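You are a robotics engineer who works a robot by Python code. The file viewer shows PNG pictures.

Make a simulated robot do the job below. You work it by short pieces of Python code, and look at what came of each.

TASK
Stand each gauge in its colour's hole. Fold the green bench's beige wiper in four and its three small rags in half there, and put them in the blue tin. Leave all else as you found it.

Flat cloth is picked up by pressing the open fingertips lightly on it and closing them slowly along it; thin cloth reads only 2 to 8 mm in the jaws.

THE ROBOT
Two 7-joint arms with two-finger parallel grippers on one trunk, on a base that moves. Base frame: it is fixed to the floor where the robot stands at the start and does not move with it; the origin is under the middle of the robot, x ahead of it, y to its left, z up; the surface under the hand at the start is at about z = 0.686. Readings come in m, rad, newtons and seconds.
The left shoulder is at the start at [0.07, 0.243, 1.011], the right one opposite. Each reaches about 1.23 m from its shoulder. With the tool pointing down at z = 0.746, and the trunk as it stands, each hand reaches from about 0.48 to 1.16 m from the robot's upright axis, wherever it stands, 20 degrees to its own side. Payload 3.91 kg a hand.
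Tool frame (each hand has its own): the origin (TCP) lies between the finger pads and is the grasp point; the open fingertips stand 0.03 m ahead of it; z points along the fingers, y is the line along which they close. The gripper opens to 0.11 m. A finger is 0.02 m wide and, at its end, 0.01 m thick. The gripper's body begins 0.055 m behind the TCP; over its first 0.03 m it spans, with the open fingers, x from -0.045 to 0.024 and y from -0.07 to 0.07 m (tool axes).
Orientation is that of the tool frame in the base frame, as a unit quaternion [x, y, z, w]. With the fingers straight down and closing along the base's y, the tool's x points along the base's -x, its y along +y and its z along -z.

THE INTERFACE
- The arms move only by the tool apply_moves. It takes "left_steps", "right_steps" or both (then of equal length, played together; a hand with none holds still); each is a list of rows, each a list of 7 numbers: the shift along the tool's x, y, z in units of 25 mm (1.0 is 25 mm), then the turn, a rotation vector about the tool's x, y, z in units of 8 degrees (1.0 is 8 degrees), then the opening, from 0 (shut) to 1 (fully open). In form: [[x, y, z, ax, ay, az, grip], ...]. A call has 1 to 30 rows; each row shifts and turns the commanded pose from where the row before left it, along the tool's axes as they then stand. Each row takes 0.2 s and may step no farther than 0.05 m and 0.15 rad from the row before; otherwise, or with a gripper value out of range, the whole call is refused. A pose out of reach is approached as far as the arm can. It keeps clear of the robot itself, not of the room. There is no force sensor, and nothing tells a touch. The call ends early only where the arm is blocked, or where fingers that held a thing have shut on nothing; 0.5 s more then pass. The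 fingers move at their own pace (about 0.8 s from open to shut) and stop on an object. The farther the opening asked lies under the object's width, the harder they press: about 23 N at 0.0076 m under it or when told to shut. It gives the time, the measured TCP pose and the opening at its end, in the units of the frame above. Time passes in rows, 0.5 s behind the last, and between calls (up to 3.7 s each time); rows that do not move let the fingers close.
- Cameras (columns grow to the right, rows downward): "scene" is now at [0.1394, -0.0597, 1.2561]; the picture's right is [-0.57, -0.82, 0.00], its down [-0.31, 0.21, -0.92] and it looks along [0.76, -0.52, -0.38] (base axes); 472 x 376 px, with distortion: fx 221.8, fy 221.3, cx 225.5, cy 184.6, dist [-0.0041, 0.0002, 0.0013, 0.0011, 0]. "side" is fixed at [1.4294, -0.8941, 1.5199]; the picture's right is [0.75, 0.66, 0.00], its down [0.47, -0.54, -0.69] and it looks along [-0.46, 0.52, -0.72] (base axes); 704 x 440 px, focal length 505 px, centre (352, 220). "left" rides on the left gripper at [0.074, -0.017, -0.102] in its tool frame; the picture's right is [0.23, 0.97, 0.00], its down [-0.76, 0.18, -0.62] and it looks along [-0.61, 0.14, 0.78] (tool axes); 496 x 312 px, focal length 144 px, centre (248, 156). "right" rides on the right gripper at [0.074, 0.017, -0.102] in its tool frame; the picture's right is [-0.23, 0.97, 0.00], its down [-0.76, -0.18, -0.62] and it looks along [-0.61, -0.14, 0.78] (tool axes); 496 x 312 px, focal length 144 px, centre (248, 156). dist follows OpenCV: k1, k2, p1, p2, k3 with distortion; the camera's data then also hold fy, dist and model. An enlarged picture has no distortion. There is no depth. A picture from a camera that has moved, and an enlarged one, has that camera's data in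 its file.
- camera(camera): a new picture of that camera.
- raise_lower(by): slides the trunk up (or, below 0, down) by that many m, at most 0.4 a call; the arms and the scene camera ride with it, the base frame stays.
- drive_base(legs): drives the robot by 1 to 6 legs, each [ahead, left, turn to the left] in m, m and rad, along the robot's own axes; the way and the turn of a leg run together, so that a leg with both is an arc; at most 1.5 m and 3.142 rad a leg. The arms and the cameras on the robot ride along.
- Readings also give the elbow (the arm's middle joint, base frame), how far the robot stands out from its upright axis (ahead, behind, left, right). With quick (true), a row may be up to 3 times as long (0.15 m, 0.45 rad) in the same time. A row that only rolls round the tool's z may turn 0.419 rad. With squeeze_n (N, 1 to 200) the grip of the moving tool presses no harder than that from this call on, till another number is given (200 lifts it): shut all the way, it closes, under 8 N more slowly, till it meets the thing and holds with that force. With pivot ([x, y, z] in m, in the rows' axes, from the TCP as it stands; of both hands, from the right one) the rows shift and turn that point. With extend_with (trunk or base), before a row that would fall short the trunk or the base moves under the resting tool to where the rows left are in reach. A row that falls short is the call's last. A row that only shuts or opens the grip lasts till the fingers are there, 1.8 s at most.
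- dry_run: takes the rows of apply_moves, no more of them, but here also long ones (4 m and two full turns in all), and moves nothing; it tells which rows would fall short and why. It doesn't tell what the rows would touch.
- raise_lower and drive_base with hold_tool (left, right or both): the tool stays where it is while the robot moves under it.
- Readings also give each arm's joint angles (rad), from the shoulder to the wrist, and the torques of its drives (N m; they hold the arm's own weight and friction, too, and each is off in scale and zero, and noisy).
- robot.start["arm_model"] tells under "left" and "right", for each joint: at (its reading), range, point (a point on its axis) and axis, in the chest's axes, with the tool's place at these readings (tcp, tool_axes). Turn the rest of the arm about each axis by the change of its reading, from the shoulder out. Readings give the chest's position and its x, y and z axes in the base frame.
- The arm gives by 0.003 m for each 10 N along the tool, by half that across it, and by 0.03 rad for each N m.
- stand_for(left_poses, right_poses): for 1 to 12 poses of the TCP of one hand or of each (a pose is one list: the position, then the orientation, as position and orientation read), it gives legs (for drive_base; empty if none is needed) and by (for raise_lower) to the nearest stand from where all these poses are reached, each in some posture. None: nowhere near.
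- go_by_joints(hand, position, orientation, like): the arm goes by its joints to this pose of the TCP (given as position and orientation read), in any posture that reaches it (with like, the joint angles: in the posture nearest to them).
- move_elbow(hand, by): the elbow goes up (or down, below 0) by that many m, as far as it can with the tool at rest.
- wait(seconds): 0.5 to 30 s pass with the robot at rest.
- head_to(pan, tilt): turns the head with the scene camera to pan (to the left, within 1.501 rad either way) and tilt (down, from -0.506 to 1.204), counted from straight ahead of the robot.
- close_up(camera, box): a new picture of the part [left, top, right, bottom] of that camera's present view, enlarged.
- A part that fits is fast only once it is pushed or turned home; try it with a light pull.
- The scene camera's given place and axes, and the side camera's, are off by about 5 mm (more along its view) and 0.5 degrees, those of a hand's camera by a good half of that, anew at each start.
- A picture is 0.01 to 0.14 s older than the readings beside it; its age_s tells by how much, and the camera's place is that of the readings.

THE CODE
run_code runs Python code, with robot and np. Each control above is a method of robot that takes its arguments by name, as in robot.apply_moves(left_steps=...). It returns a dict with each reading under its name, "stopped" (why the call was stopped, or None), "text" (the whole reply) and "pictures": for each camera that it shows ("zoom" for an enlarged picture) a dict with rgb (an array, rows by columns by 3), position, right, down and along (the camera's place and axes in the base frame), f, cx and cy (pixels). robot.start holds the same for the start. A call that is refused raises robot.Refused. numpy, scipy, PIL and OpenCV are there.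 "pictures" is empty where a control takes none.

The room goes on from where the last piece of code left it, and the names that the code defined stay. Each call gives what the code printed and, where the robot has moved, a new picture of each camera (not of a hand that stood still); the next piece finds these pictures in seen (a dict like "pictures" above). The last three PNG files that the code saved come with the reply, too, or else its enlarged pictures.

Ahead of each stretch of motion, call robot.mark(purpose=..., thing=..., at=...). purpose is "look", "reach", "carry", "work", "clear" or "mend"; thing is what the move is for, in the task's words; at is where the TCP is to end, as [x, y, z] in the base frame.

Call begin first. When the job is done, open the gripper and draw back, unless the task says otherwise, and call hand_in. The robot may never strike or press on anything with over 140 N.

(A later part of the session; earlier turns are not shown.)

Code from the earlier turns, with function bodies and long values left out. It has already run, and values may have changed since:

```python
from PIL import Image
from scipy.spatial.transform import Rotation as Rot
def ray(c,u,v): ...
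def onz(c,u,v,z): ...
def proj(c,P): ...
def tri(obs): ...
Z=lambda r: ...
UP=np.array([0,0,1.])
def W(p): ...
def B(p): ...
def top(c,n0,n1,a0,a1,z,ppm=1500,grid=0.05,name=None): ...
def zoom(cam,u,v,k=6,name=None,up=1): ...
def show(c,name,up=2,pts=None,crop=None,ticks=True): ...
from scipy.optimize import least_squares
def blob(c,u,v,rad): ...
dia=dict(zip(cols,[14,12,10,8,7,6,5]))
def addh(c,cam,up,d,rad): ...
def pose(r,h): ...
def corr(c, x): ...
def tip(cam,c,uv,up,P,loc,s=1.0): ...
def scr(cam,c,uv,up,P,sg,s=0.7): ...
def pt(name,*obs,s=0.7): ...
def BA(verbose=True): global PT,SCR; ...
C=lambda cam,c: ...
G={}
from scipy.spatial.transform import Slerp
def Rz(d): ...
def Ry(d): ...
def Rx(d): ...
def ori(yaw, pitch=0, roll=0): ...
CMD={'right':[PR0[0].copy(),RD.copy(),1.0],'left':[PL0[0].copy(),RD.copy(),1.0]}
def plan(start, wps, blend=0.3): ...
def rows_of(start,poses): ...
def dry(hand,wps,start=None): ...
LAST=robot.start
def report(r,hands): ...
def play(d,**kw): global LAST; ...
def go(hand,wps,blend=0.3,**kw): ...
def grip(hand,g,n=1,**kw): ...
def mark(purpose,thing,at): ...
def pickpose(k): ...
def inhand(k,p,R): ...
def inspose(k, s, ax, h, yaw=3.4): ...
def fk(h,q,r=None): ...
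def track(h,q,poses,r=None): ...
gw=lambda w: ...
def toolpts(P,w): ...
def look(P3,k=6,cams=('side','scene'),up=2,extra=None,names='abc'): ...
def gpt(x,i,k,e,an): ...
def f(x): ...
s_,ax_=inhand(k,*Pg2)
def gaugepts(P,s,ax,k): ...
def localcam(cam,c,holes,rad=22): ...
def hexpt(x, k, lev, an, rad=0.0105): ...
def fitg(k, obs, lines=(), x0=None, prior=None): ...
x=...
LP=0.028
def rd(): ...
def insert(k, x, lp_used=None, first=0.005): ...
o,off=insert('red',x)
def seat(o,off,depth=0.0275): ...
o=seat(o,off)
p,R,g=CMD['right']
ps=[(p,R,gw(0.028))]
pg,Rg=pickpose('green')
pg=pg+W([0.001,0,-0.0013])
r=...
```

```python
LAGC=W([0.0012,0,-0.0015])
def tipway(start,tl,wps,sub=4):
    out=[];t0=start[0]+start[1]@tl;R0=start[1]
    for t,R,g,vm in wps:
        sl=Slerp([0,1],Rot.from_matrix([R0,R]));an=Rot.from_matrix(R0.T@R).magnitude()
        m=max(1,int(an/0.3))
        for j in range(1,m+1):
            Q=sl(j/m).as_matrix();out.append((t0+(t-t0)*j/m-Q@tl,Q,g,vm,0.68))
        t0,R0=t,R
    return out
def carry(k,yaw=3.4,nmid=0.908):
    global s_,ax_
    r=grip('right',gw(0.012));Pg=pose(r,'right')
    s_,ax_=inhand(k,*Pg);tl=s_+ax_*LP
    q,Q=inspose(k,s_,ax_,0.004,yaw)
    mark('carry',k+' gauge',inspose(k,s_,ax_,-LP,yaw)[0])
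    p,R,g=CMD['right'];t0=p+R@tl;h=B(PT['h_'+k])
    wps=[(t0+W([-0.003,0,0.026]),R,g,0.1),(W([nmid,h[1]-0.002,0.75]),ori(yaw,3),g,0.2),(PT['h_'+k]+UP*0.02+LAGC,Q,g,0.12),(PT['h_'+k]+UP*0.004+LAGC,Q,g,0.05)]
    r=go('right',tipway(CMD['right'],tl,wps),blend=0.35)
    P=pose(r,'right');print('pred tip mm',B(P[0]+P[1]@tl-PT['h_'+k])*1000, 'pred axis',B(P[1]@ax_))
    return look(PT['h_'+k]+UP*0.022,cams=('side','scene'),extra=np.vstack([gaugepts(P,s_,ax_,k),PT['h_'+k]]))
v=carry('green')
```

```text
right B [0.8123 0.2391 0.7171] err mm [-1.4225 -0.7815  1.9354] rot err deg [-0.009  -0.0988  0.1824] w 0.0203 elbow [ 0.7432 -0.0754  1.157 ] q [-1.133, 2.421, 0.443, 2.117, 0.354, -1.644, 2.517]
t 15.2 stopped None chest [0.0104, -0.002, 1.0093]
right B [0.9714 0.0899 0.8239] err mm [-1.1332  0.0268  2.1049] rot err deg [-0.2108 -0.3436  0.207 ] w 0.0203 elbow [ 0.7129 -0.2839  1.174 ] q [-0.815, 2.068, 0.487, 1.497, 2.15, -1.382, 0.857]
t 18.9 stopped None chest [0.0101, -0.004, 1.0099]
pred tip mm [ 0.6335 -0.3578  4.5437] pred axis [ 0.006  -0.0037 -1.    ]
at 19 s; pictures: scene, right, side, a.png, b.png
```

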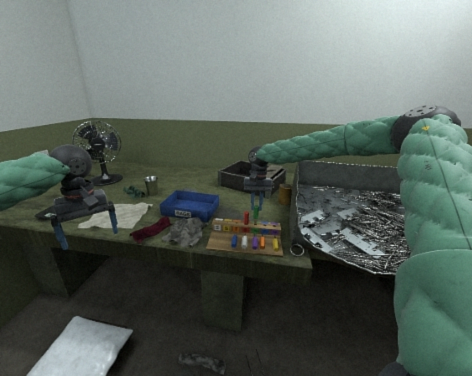

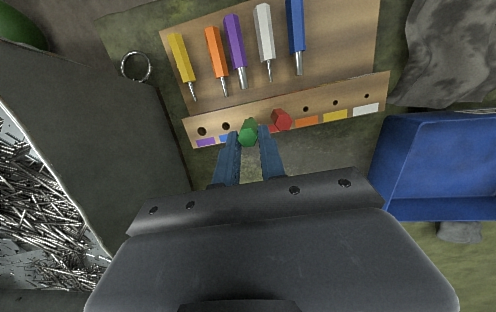

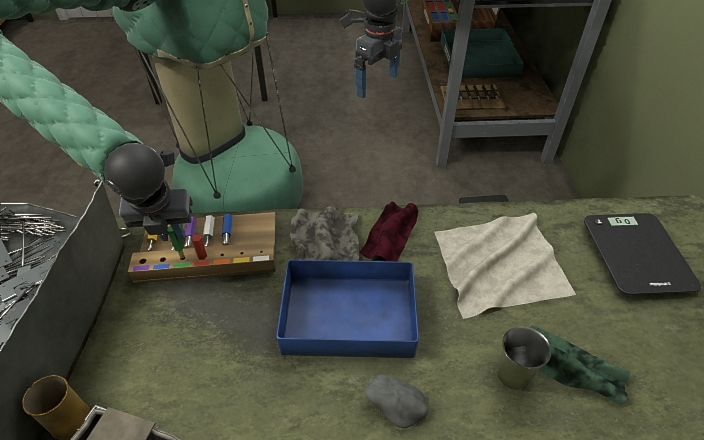

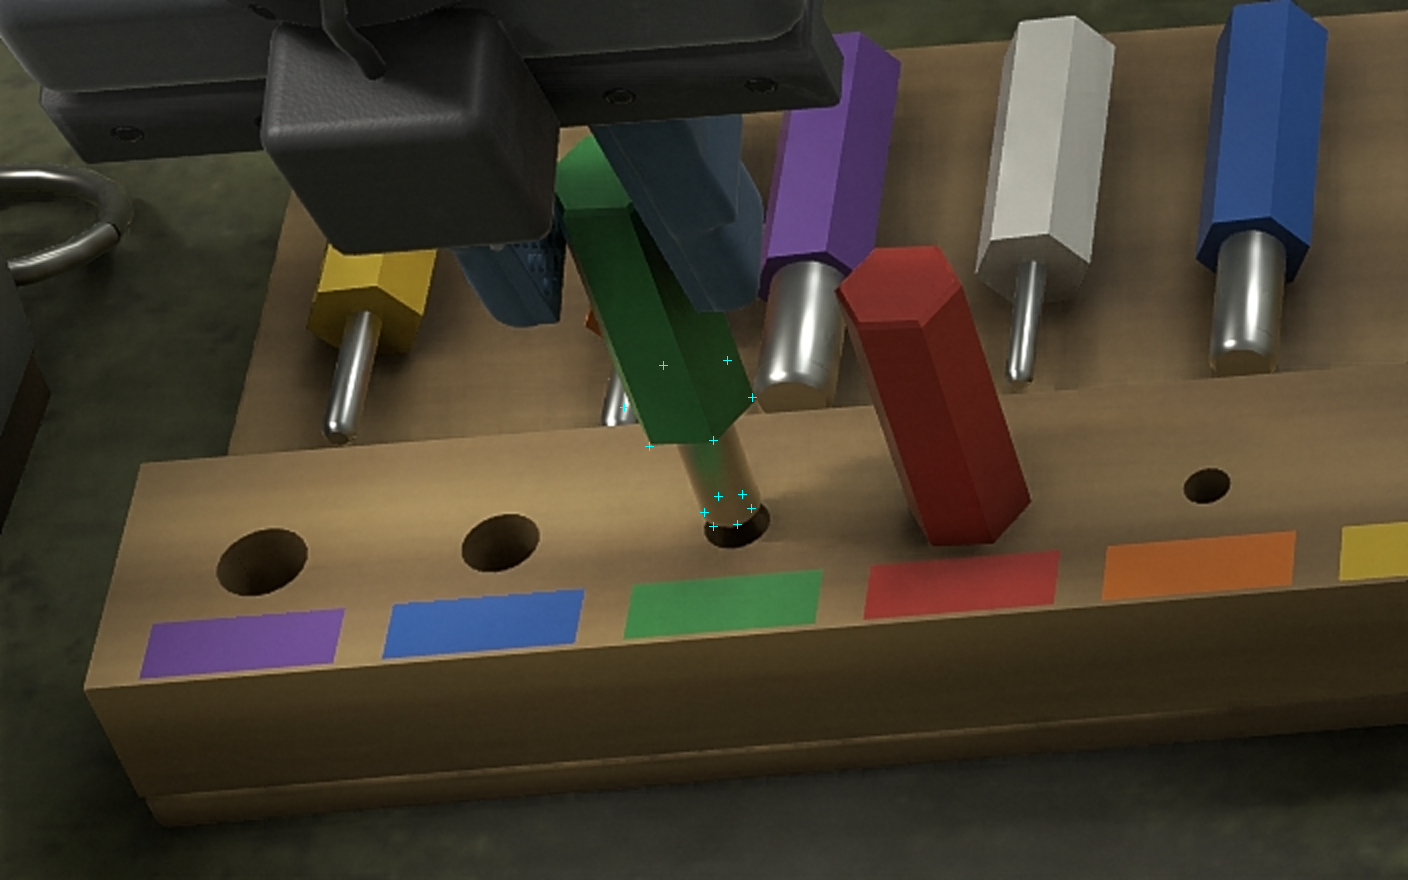

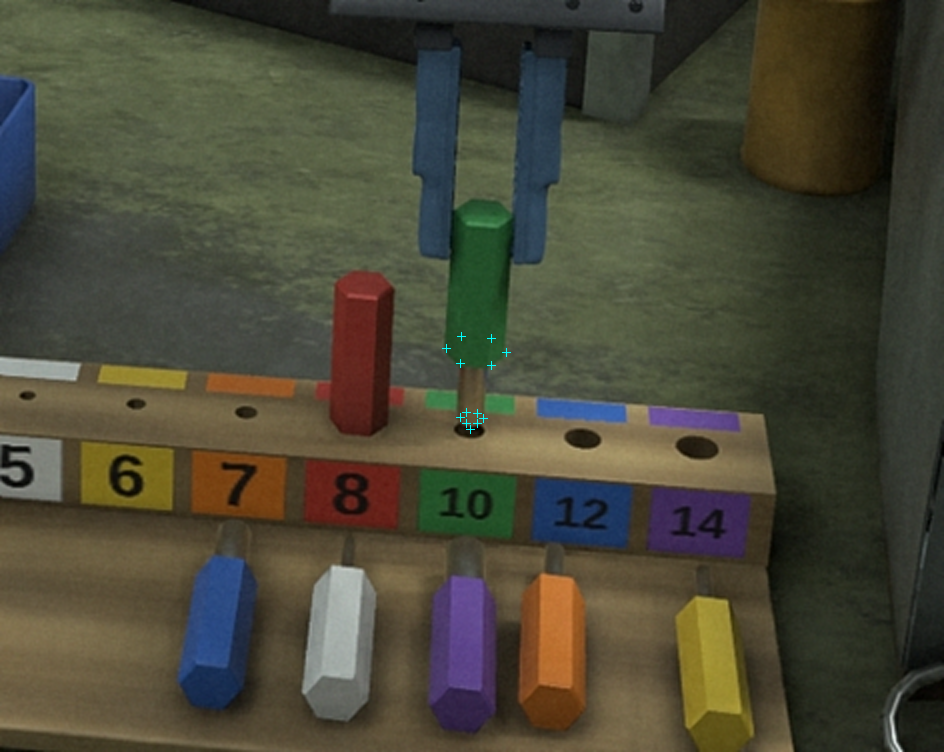

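```python
from scipy.ndimage import map_coordinates,gaussian_filter
def model_edges(x,k,c):
    E=[];cp=c['position']
    cen=hexpt(x,k,LP,0,0)
    vis={an:(hexpt(x,k,LP,an)-cen)@(cp-hexpt(x,k,LP,an,0.0091))>0.002*0.0105 for an in range(0,360,60)}
    for an in range(30,390,60):
        f1,f2=vis[(an-30)%360],vis[(an+30)%360]
        if f1 or f2:
            if f1!=f2:
                for l in np.linspace(0.003,0.026,7): E.append(((LP+l,an,.0105),(LP+l+.001,an,.0105),0))
        if f2:
            for t in(.2,.35,.5,.65,.8): E.append(((LP,an,.0105),(LP,an+60,.0105),t))
    d=B(cp-cen);az=np.degrees(np.arctan2(d[1],d[0])-x[5])
    for sg in(-90,90):
        for l in np.linspace(0.003,0.016,5): E.append(((l,az+sg,dia[k]/2000),(l+.001,az+sg,dia[k]/2000),0))
    return E
def autofit(k,views,x0,names='ab'):
    x=x0.copy()
    ims=[gaussian_filter(c['rgb'].astype(float)**0.7,(0.6,0.6,0)) for c in views]
    def seg(x,c,e):
        a=proj(c,hexpt(x,k,*e[0]));b=proj(c,hexpt(x,k,*e[1]));return a+(b-a)*e[2],(b-a)/np.linalg.norm(b-a)
    for rng in(3.0,2.0,1.5):
        M=[]
        for c,im in zip(views,ims):
            for e in model_edges(x,k,c):
                p,t=seg(x,c,e);n=np.array([-t[1],t[0]]);ss=np.arange(-rng-.5,rng+.51,0.1)
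                pr=sum(np.stack([map_coordinates(im[...,ch],[p[1]+ss*n[1]+o*t[1]-.5,p[0]+ss*n[0]+o*t[0]-.5],order=3,prefilter=False) for ch in range(3)],1) for o in(-1,0,1))
                gm=np.linalg.norm(pr[10:]-pr[:-10],axis=1);j=gm.argmax()
                if 0<j<len(gm)-1 and gm[j]>4: M.append((c,e,p+n*ss[j+5],n))
        f=lambda y:np.r_[[(seg(y,c,e)[0]-q)@n/0.4 for c,e,q,n in M],(y[3:5]-x0[3:5])/0.008]
        s=least_squares(f,x,x_scale=0.001,loss='cauchy');x=s.x
    sd=np.sqrt(np.diag(np.linalg.inv(s.jac.T@s.jac)))
    print(len(M),'tip mm',x[:3]*1000,'+-',sd[:3]*1000,'tilt,spin',np.degrees(x[3:]),'+-',np.degrees(sd[3:]),'med res',np.median(np.abs(s.fun))*0.4)
    tp=np.array([hexpt(x,k,l,an,rd) for an in range(30,390,60) for l,rd in[(0,dia[k]/2000-.001),(LP,.0105),(LP+.056,.0105)]])
    out=[]
    for c,up in zip(views,(4,6)):
        uv=proj(c,tp);lo=np.maximum(uv.min(0)-20,0).astype(int);hi=(uv.max(0)+20).astype(int)
        show(c,'t.png',up,uv,crop=(lo[0],lo[1],hi[0],hi[1]));out.append(np.array(Image.open('t.png')))
    H=max(o.shape[0] for o in out);Image.fromarray(np.hstack([np.pad(o,((0,H-o.shape[0]),(0,0),(0,0))) for o in out])).save('t.png')
    return x
def predx(k):
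    P=pose(LAST,'right');t=B(P[0]+P[1]@(s_+ax_*LP)-PT['h_'+k]);u=-B(P[1]@ax_);y=B(P[1][:,1])
    return np.r_[t,-u[1],u[0],np.arctan2(-y[0],y[1])]
cs=localcam('side',v['side'],['purple','blue','orange'],28);ch=localcam('scene',v['scene'],['purple','blue','orange','yellow'])
x0=predx('green');print(x0[:3]*1000,np.degrees(x0[3:]))
x=autofit('green',[cs,ch],x0)
```

```text
side shift px [ 0.0661 -0.0105] res 0.02
scene shift px [-0.3194  0.0203] res 0.08
[ 0.6335 -0.3578  4.5437] [-0.2102 -0.344   3.6063]
71 tip mm [-1.0786  0.0171  3.7029] +- [0.3566 0.1486 0.0736] tilt,spin [-0.1239  1.264  -0.1301] +- [0.2303 0.5574 0.5153] med res 0.10975101986711155
at 19 s; pictures: t.png
```

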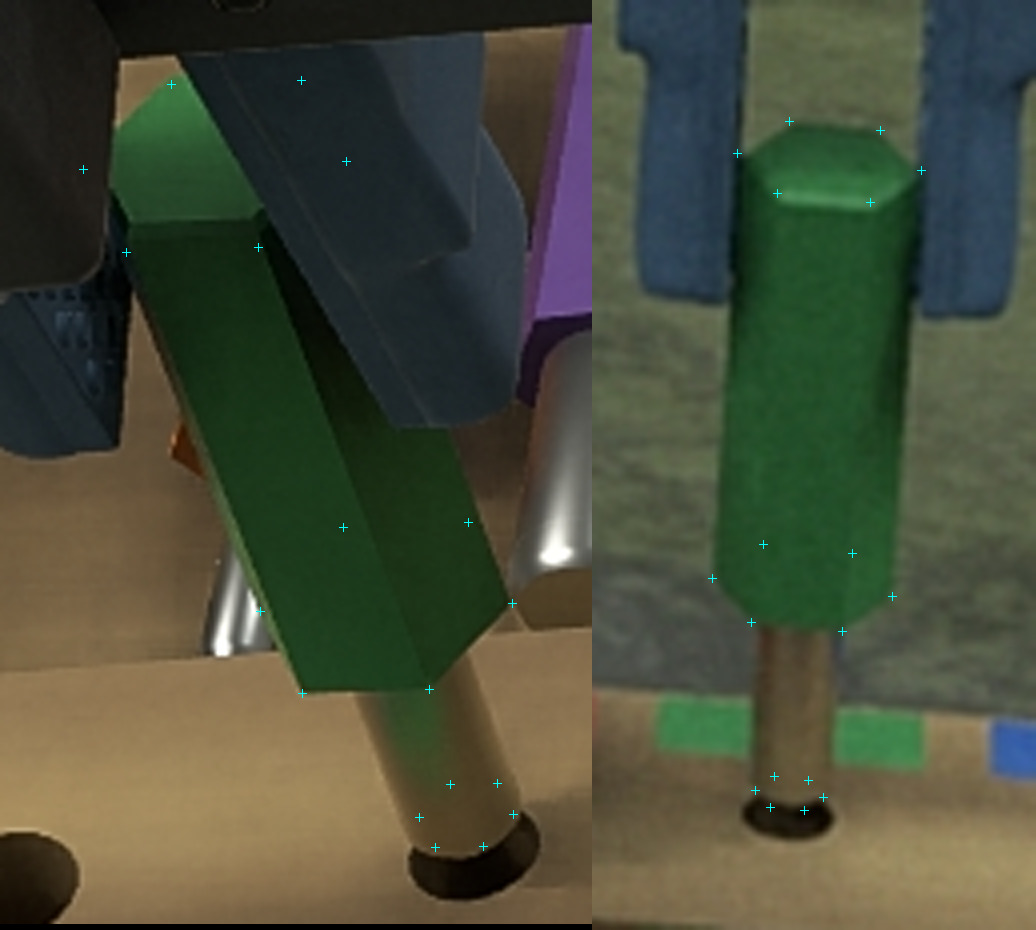

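```python
_me=model_edges
def model_edges(x,k,c):
    E=_me(x,k,c)
    side=c['position'][2]>1.4
    for an in ([-30] if side else [-30,30,-90]):
        for t in((.15,.25,.35,.45,.55,.65,.75,.85) if an==-30 else (.3,.5,.7)): E.append(((LP+.057,an,.0097),(LP+.057,an+60,.0097),t))
    return E
x1=x0.copy();x1[5]=0;x1[2]-=0.0006;x1[0]-=0.0005
x=autofit('green',[cs,ch],x1)
```

```text
93 tip mm [-0.0883  0.1629  3.6509] +- [0.1161 0.1119 0.0572] tilt,spin [ 0.1684 -0.3561  0.0996] +- [0.1659 0.0956 0.6325] med res 0.14836603770246154
at 19 s; pictures: t.png
```

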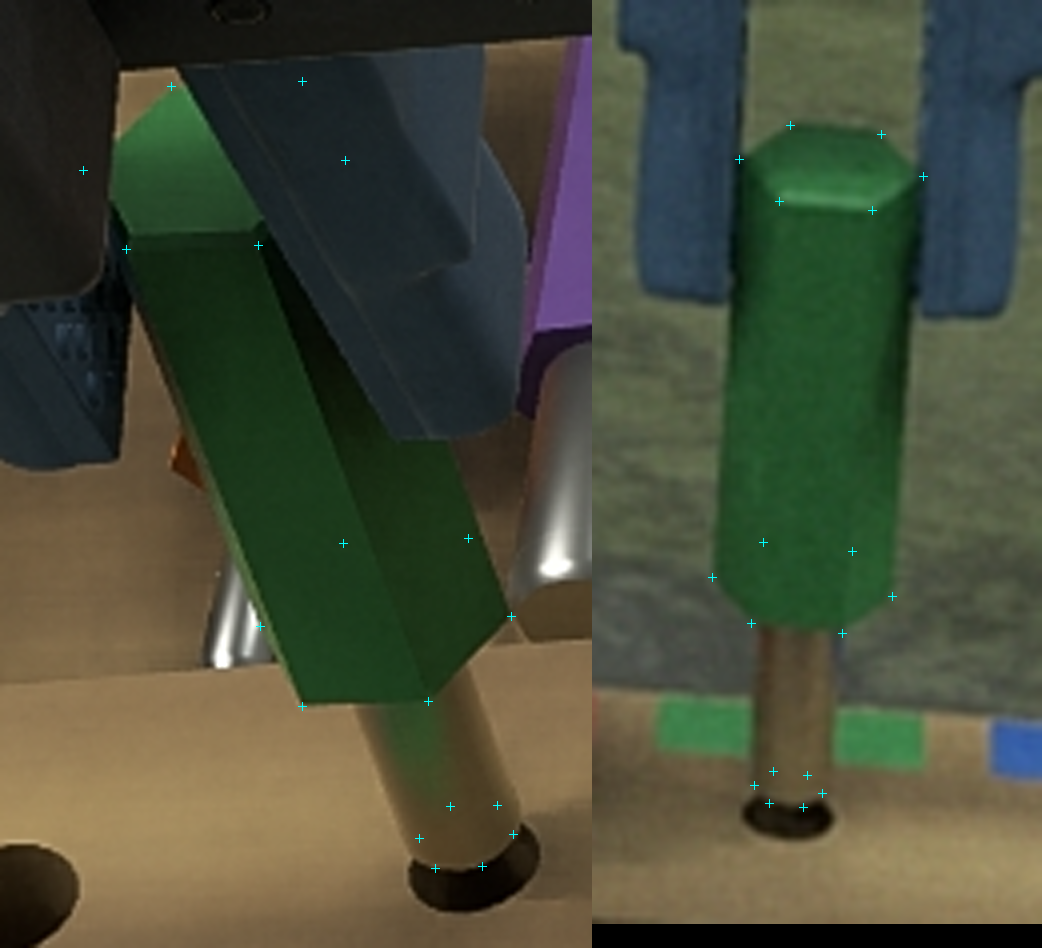

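```python
def home(k,x):
    p,R,g=CMD['right'];pm,Rm=pose(LAST,'right')
    tl=Rm.T@(PT['h_'+k]+W(x[:3])-pm)
    R2=Rot.from_rotvec(W([-x[3],-x[4],0])*0.7).as_matrix()@R
    p2=p+R@tl-W([x[0],x[1],0])-R2@tl;h=x[2]
    zs=[h*0.4,h-0.0005,h+0.003,h+0.009,h+0.017,h+0.024,h+0.0277]
    r=play({'right':[(p2-UP*z,R2,g) for z in zs]})
    a,b=pose(r,'right');o=B(a+b@tl-PT['h_'+k]);print('tip now',o*1000,r['right_joint torques'])
    assert o[2]<-0.0255
def release(k):
    p,R,g=CMD['right']
    mark('clear',k+' gauge',p+UP*0.034)
    play({'right':[(p,R,gw(0.0265))]})
    go('right',[(p+UP*0.034,R,gw(0.0265),0.1)])
def reach(k,w=0.028,da=0):
    pg,Rg=pickpose(k);pg=pg+W([0.0014,0.0003+da,-0.0017])
    mark('reach',k+' gauge',pg)
    p=B(CMD['right'][0]);a=B(pg)[1];yaw=np.degrees(G[k][1])
    return go('right',[(W([0.885,(p[1]+a)/2,0.818]),ori(yaw,30),gw(w),0.2,0.68),(pg+W([-0.012,-0.0007,0.027]),Rg,gw(w),0.18,0.68),(pg,Rg,gw(w),0.05)],blend=0.4)
home('green',x);release('green');r=reach('blue')
v=look(W(G['blue'][0]+[0.02,-0.02,0]),cams=('side',),extra=toolpts(pose(r,'right'),r['right_width']))
```

```text
right B [0.9721 0.0905 0.7927] err mm [-0.9369  0.5726  2.3082] rot err deg [-0.1298  0.0317  0.1653] w 0.0203 elbow [ 0.7184 -0.2753  1.164 ] q [-0.866, 2.073, 0.487, 1.487, 2.157, -1.344, 0.843]
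t 20.5 stopped None chest [0.0102, -0.004, 1.0098]
tip now [ -0.4251   0.6864 -27.4215] [38.81, 23.31, 15.93, -6.17, 0.32, -0.18, -0.08]
right B [0.9723 0.0906 0.7924] err mm [-0.7261  0.647   2.0082] rot err deg [-0.1162  0.0381  0.2712] w 0.0263 elbow [ 0.7191 -0.2746  1.164 ] q [-0.867, 2.073, 0.487, 1.485, 2.159, -1.346, 0.841]
t 21.3 stopped None chest [0.0101, -0.0038, 1.0099]
right B [0.9713 0.0906 0.8269] err mm [-1.7159  0.6298  2.5082] rot err deg [-0.1162  0.0381  0.2712] w 0.0263 elbow [ 0.7135 -0.2817  1.175 ] q [-0.817, 2.072, 0.487, 1.491, 2.162, -1.393, 0.85]
t 22.2 stopped None chest [0.0098, -0.0037, 1.0098]
right B [0.8185 0.1605 0.7167] err mm [-0.4571 -0.0588  1.9354] rot err deg [0.1331 0.1435 0.148 ] w 0.0263 elbow [ 0.7431 -0.1532  1.158 ] q [-1.063, 2.29, 0.332, 2.201, 0.236, -1.635, 2.512]
t 25.5 stopped None chest [0.0101, -0.0026, 1.0108]
at 26 s; pictures: scene, right, side, a.png
```

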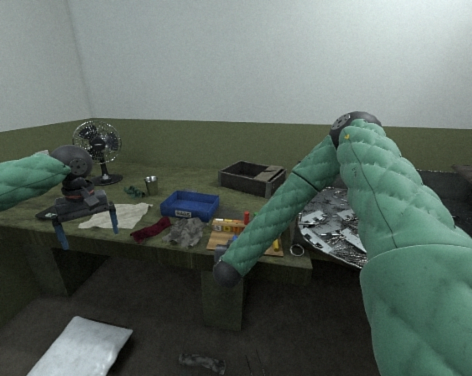

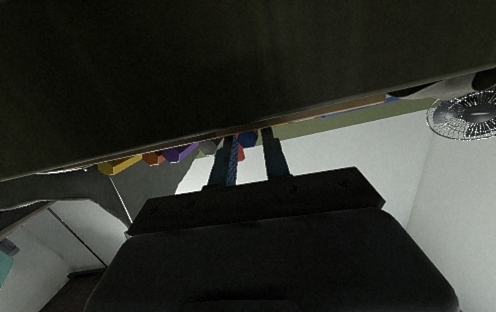

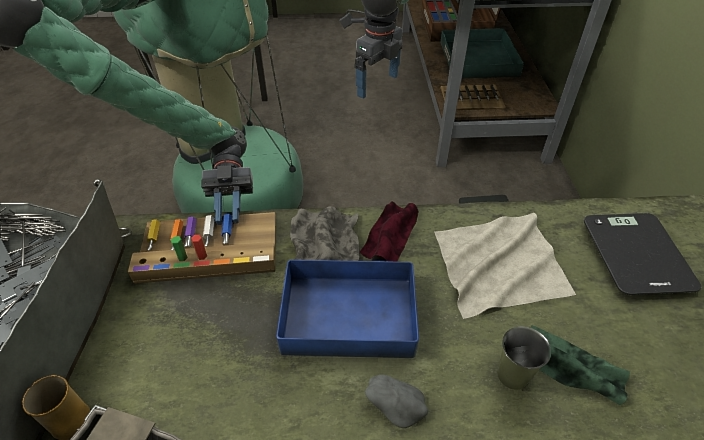

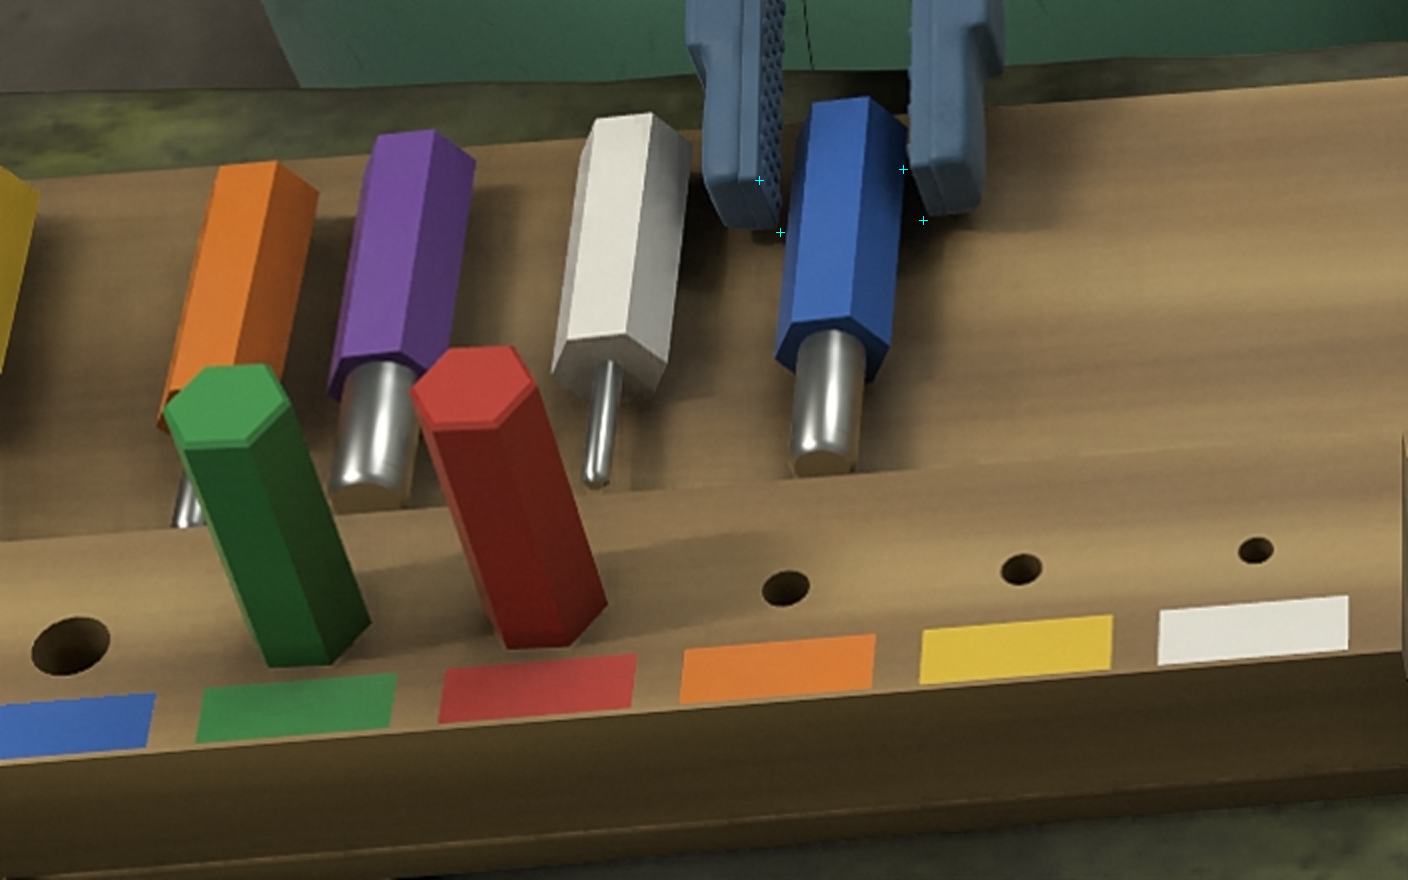

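```python
def measure(k,v,hs,hh):
    cs=localcam('side',v['side'],hs,28);ch=localcam('scene',v['scene'],hh)
    x0=predx(k);x0+=np.array([-0.0007,0.0005,-0.0009,0.006,0,0]);x0[5]-=np.radians(3.5);print('pred',x0[:3]*1000,np.degrees(x0[3:]))
    return autofit(k,[cs,ch],x0)
v=carry('blue')
x=measure('blue',v,['purple','orange'],['purple','orange','yellow'])
```

```text
right B [0.8173 0.16   0.7168] err mm [-1.6503 -0.5746  2.0354] rot err deg [ 0.2676 -0.1484  0.1327] w 0.0203 elbow [ 0.7438 -0.1525  1.158 ] q [-1.066, 2.29, 0.332, 2.203, 0.232, -1.642, 2.515]
t 26.5 stopped None chest [0.0099, -0.0025, 1.0108]
right B [0.9733 0.0497 0.823 ] err mm [-1.2423 -0.2849  1.4712] rot err deg [ 0.1227 -0.2317  0.013 ] w 0.0203 elbow [ 0.7005 -0.3053  1.187 ] q [-0.709, 2.053, 0.344, 1.518, 2.173, -1.358, 0.803]
t 30.0 stopped None chest [0.0098, -0.0042, 1.0103]
pred tip mm [ 0.337  -0.0865  3.9275] pred axis [ 0.004   0.0021 -1.    ]
Traceback (most recent call last):
  File "code25", line 7, in <module>
    x=measure('blue',v,['purple','orange'],['purple','orange','yellow'])
  File "code25", line 3, in measure
    cs=localcam('side',v['side'],hs,28);ch=localcam('scene',v['scene'],hh)
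  File "code17", line 7, in localcam
    uv.append(blob(c,u[0],u[1],rr)[0]);P.append(PT['h_'+k])
              ~~~~^^^^^^^^^^^^^^^^
  File "code8", line 9, in blob
    dark=np.percentile(p[cy-4:cy+4,cx-4:cx+4],70); br=np.percentile(p,75)
IndexError: index -1 is out of bounds for axis 0 with size 0
at 30 s; pictures: scene, right, side, a.png, b.png
```

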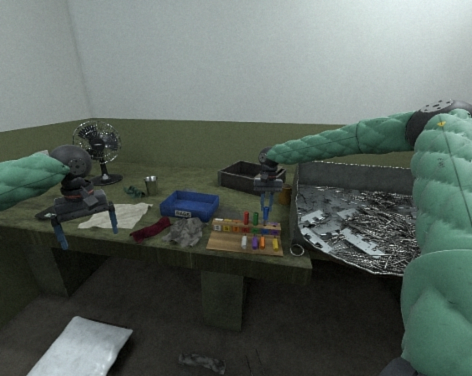

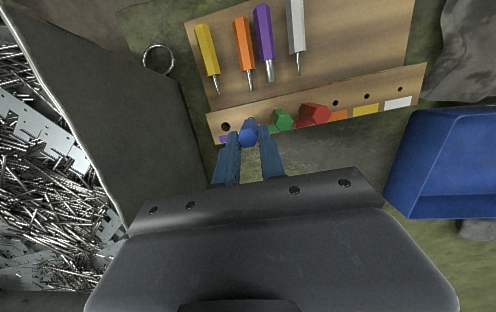

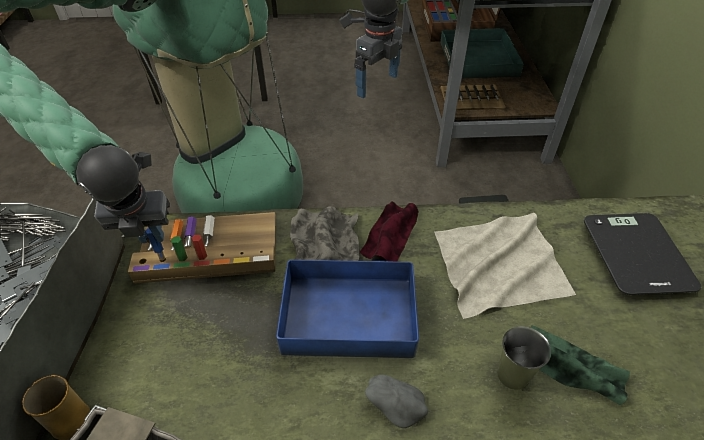

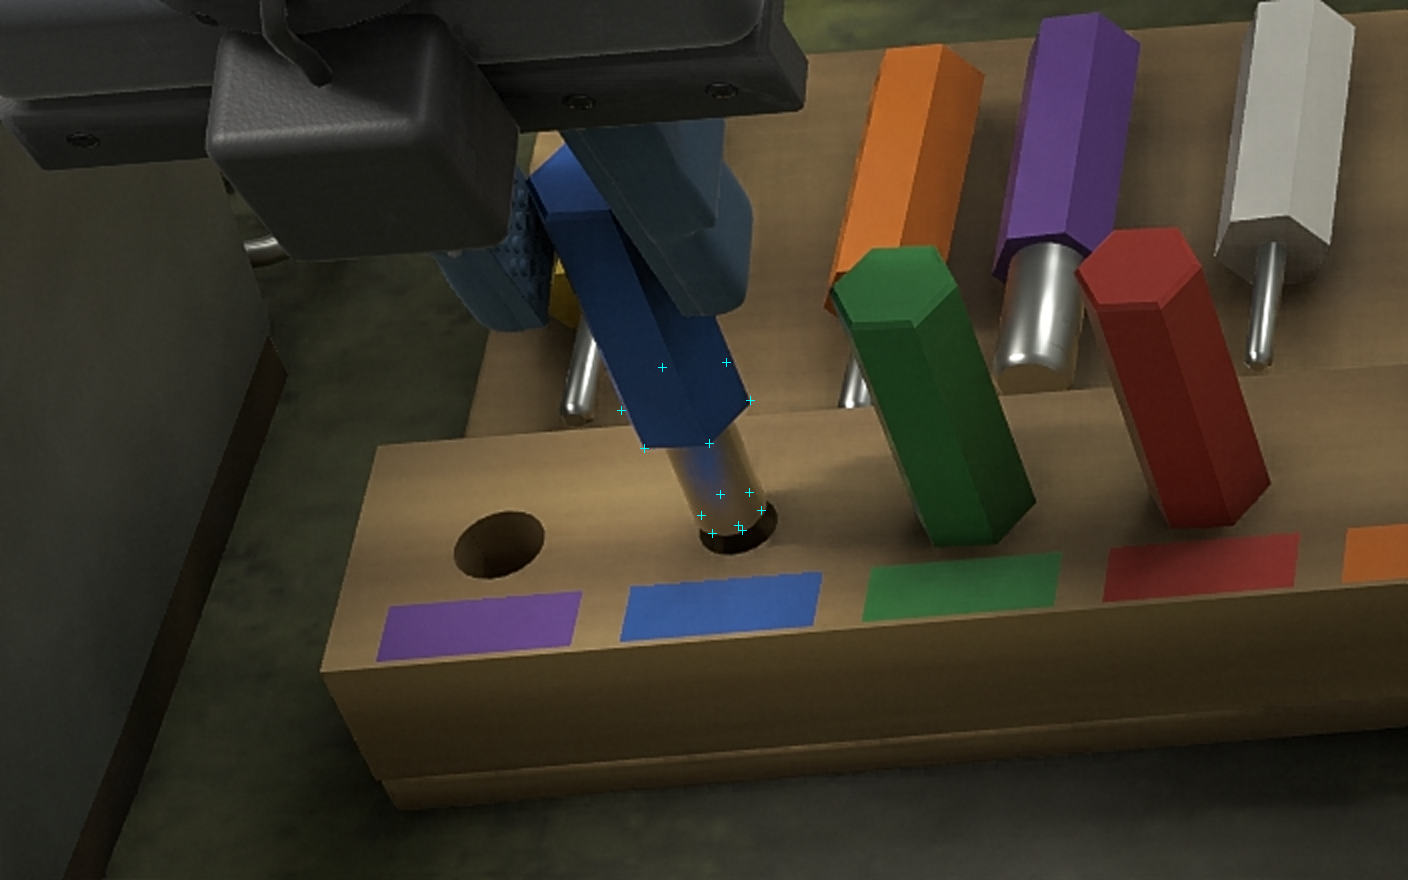

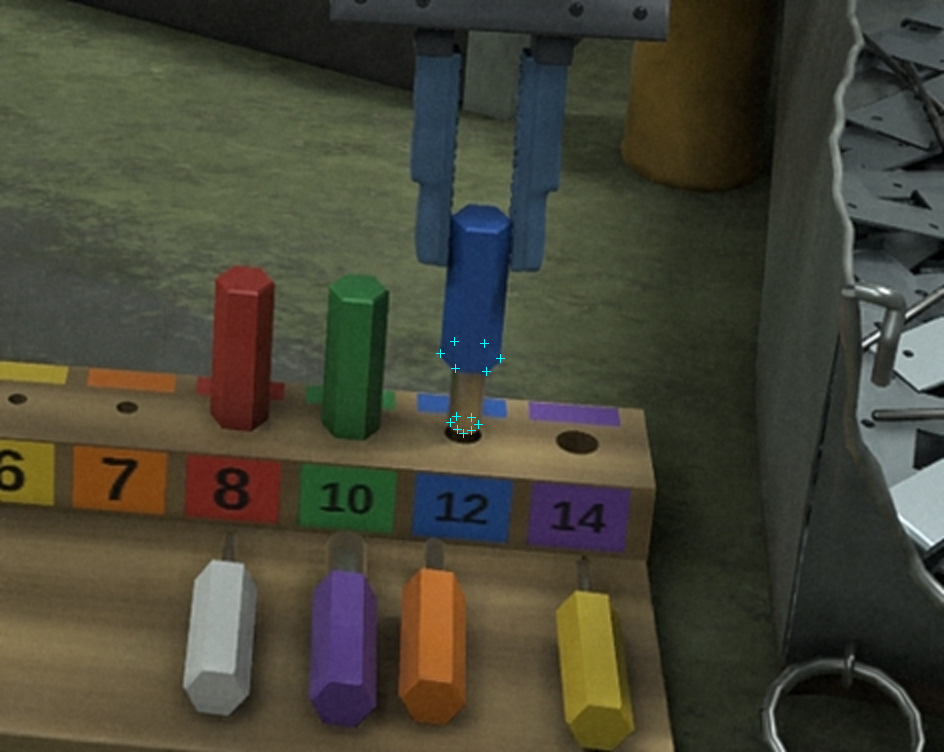

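```python
def measure(k,v,hs,hh):
    cs=localcam('side',v['side'],hs,28);ch=localcam('scene',v['scene'],hh)
    x0=predx(k);x0+=np.array([-0.0003,0.0001,-0.0009,0,0,0]);x0[5]-=np.radians(3.5);print('pred',x0[:3]*1000,np.degrees(x0[3:]))
    return autofit(k,[cs,ch],x0)
x=measure('blue',v,['purple'],['purple','orange'])
```

```text
side shift px [0.0671 0.1298] res 0.0
scene shift px [-0.1313  0.0586] res 0.04
pred [0.037  0.0135 3.0275] [ 0.1227 -0.2317 -0.0867]
96 tip mm [-0.2351  0.0082  3.0257] +- [0.1135 0.0911 0.0585] tilt,spin [ 0.3544 -0.3688 -0.3785] +- [0.1308 0.0968 0.5989] med res 0.19460011901676127
at 30 s; pictures: t.png
```

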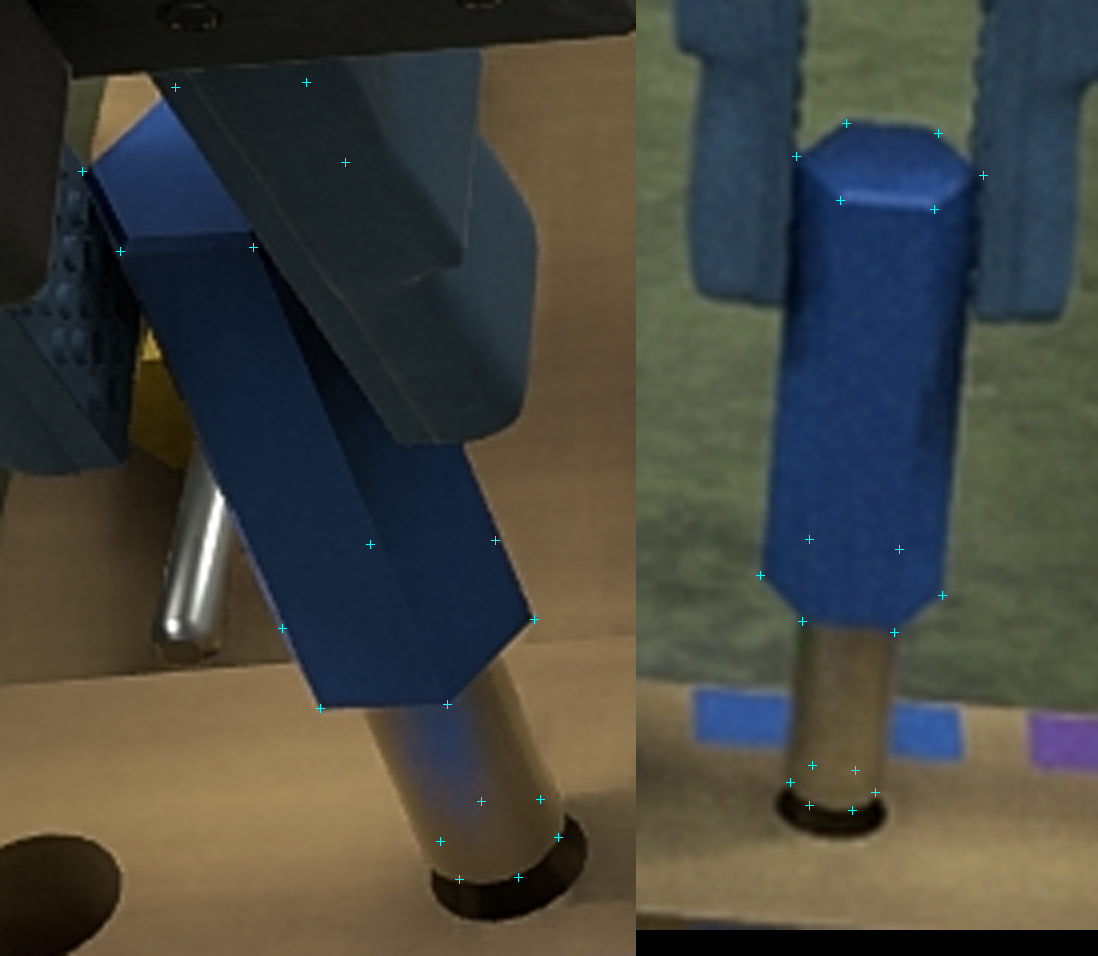

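```python
home('blue',x);release('blue');r=reach('white')
assert np.linalg.norm(pose(r,'right')[0]-CMD['right'][0])<0.0035
v=carry('white',nmid=0.912)
x=measure('white',v,['yellow','orange'],['yellow','orange'])
```

```text
right B [0.9744 0.0507 0.7924] err mm [-0.7898  0.3232  1.652 ] rot err deg [ 0.0913 -0.1178  0.1543] w 0.0203 elbow [ 0.7074 -0.2967  1.178 ] q [-0.764, 2.058, 0.351, 1.51, 2.176, -1.319, 0.794]
t 31.8 stopped None chest [0.01, -0.0041, 1.0103]
tip now [  0.2665   0.5274 -27.4987] [37.12, 26.08, 15.41, -6.26, 0.27, -0.23, -0.05]
right B [0.9738 0.0508 0.7924] err mm [-1.4273  0.3828  1.652 ] rot err deg [ 0.0913 -0.1178  0.1543] w 0.0263 elbow [ 0.7074 -0.2967  1.177 ] q [-0.764, 2.056, 0.351, 1.511, 2.176, -1.319, 0.794]
t 32.8 stopped None chest [0.0097, -0.0039, 1.0103]
right B [0.9744 0.0507 0.8262] err mm [-0.8593  0.2512  1.452 ] rot err deg [ 0.1945 -0.0703  0.1401] w 0.0263 elbow [ 0.7012 -0.3032  1.188 ] q [-0.712, 2.056, 0.349, 1.511, 2.18, -1.368, 0.801]
t 33.7 stopped None chest [0.0096, -0.0038, 1.0102]
right B [0.8202 0.1208 0.7165] err mm [-1.0058  0.3198  1.7354] rot err deg [ 0.0503  0.1056 -0.1462] w 0.0263 elbow [ 0.7388 -0.1908  1.161 ] q [-1.011, 2.231, 0.251, 2.238, 0.175, -1.623, 2.51]
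t 37.0 stopped None chest [0.0099, -0.0028, 1.011]
right B [0.82   0.1206 0.7169] err mm [-1.2142  0.104   2.1354] rot err deg [ 0.0503  0.1056 -0.1462] w 0.0203 elbow [ 0.7388 -0.1908  1.161 ] q [-1.011, 2.231, 0.251, 2.238, 0.176, -1.623, 2.51]
t 37.6 stopped None chest [0.0097, -0.0027, 1.011]
right B [0.9616 0.2495 0.8229] err mm [-1.2886  0.129   1.6109] rot err deg [ 0.1129 -0.1337  0.121 ] w 0.0203 elbow [ 0.7381 -0.1484  1.177 ] q [-1.033, 2.29, 0.67, 1.349, 2.258, -1.353, 0.93]
t 41.2 stopped None chest [0.0111, -0.0032, 1.0101]
pred tip mm [0.1303 0.2902 4.0848] pred axis [ 0.0023  0.002  -1.    ]
side shift px [-0.0246 -0.0413] res 0.02
scene shift px [-0.1558  0.1305] res 0.11
pred [-0.1697  0.3902  3.1848] [ 0.1131 -0.1336  0.0212]
87 tip mm [-0.4566 -0.4163  3.3687] +- [0.2749 0.0923 0.0872] tilt,spin [-0.1535 -0.0917  1.1481] +- [0.1464 0.3647 0.9813] med res 0.20420471400384904
at 41 s; pictures: scene, right, side, a.png, b.png, t.png
```

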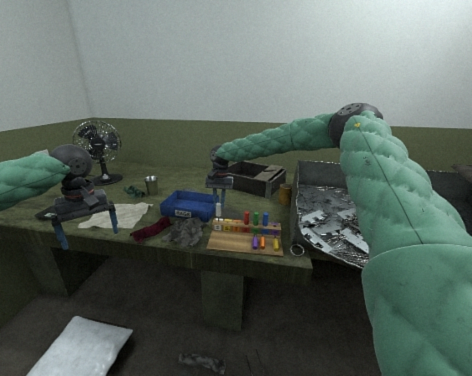

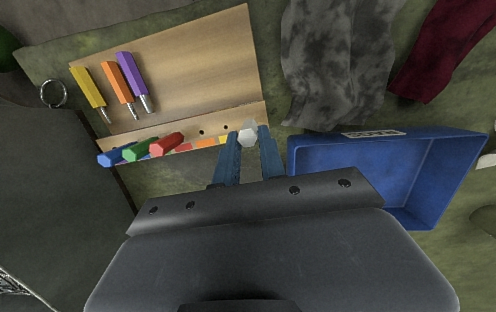

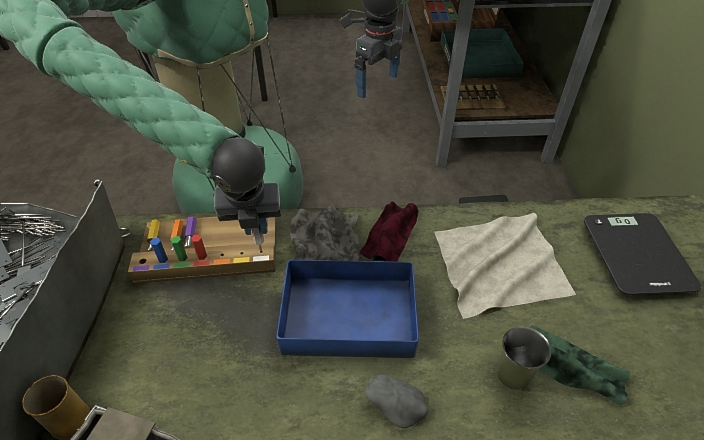

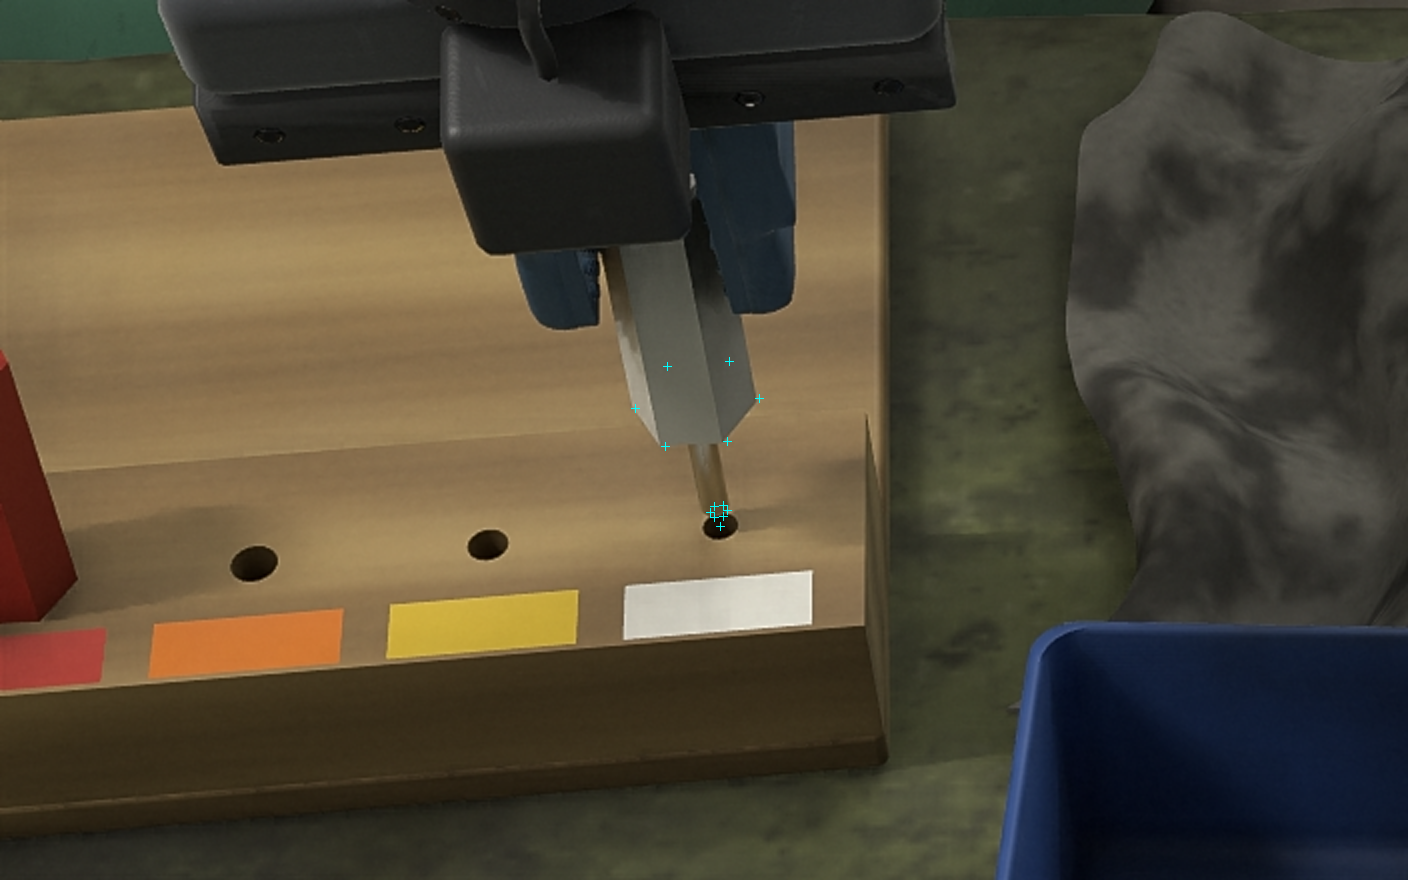

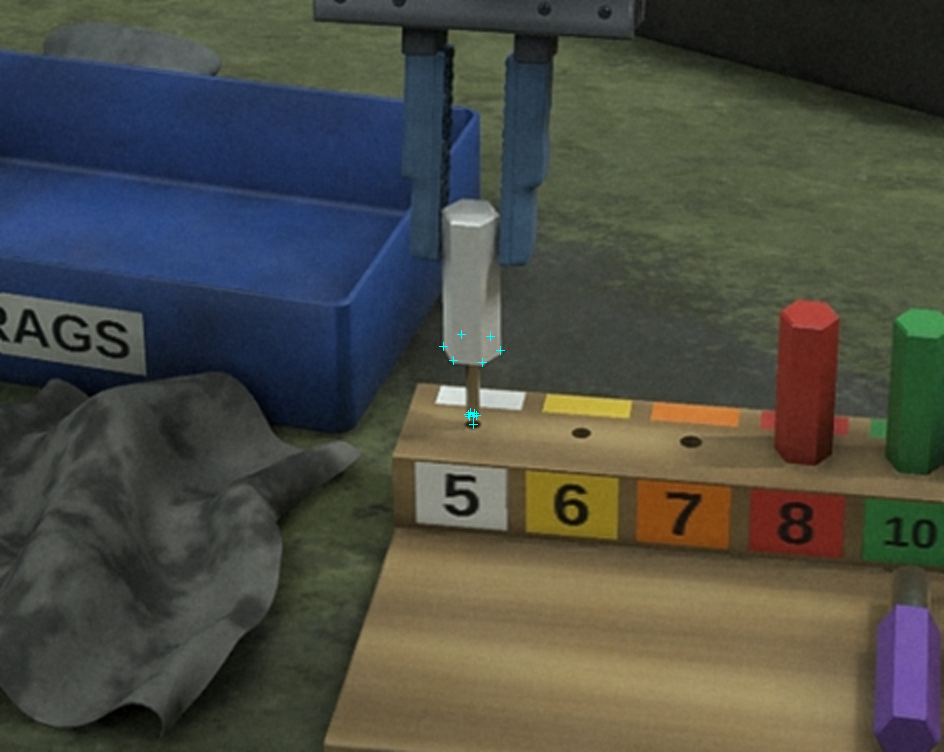

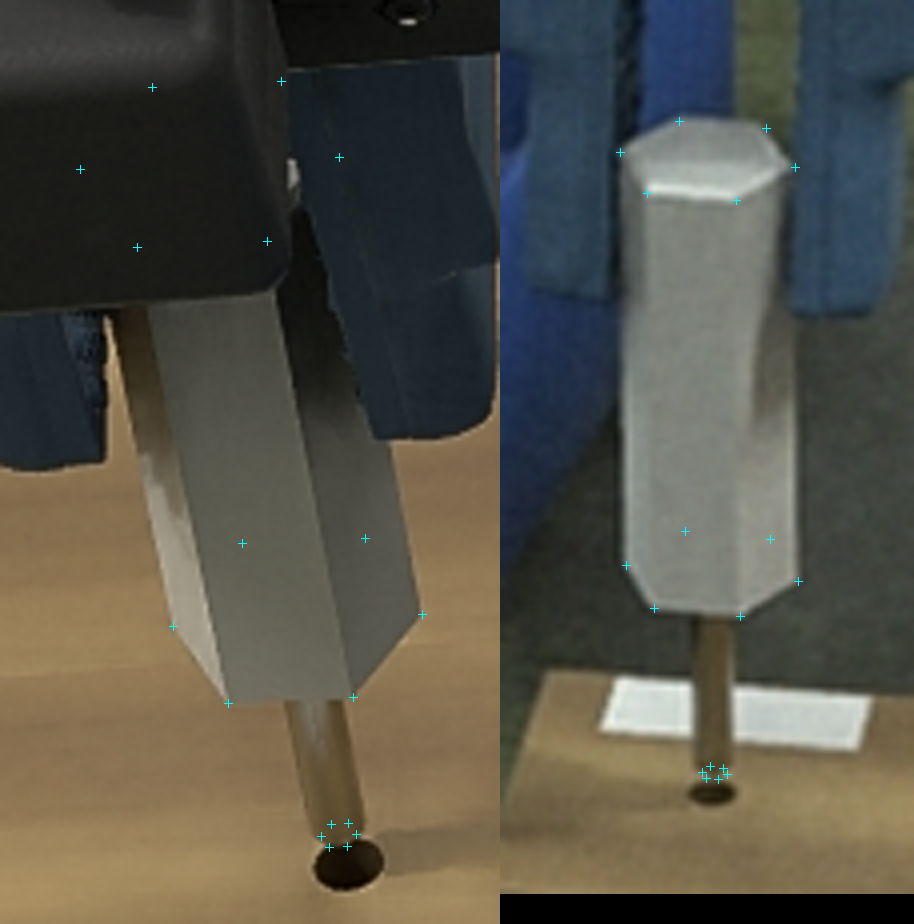

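```python
x[1]+=0.0002
home('white',x);release('white');r=reach('yellow')
v=look(W(G['yellow'][0]+[0.0,0.03,0]),cams=('side',),extra=toolpts(pose(r,'right'),r['right_width']))
```

```text
right B [0.9626 0.2503 0.7916] err mm [-0.873   0.8132  1.3905] rot err deg [-0.1451 -0.1422  0.1405] w 0.0203 elbow [ 0.7422 -0.1426  1.164 ] q [-1.073, 2.293, 0.667, 1.344, 2.255, -1.316, 0.922]
t 42.9 stopped None chest [0.0111, -0.0032, 1.0101]
tip now [  0.4301   0.2568 -27.9175] [49.1, 13.45, 15.49, -7.3, 0.3, -0.36, -0.04]
right B [0.962  0.2503 0.7917] err mm [-1.5105  0.8728  1.4905] rot err deg [ 0.0056 -0.198   0.1208] w 0.0263 elbow [ 0.7422 -0.1426  1.164 ] q [-1.073, 2.293, 0.667, 1.344, 2.257, -1.316, 0.922]
t 43.7 stopped None chest [0.011, -0.0031, 1.0101]
right B [0.9625 0.2498 0.8255] err mm [-1.007   0.3865  1.2905] rot err deg [ 0.0056 -0.198   0.1208] w 0.0263 elbow [ 0.7381 -0.1484  1.178 ] q [-1.03, 2.292, 0.668, 1.346, 2.262, -1.358, 0.929]
t 44.7 stopped None chest [0.0111, -0.0031, 1.0101]
right B [0.8268 0.0016 0.7154] err mm [-1.6225  0.5963  0.6354] rot err deg [ 0.0444  0.0028 -0.0702] w 0.0263 elbow [ 0.6768 -0.4061  1.079 ] q [-0.712, 1.799, 0.007, 2.309, -0.122, -1.515, 2.218]
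t 48.1 stopped None chest [0.0085, -0.0037, 1.0093]
at 48 s; pictures: scene, right, side, a.png
```

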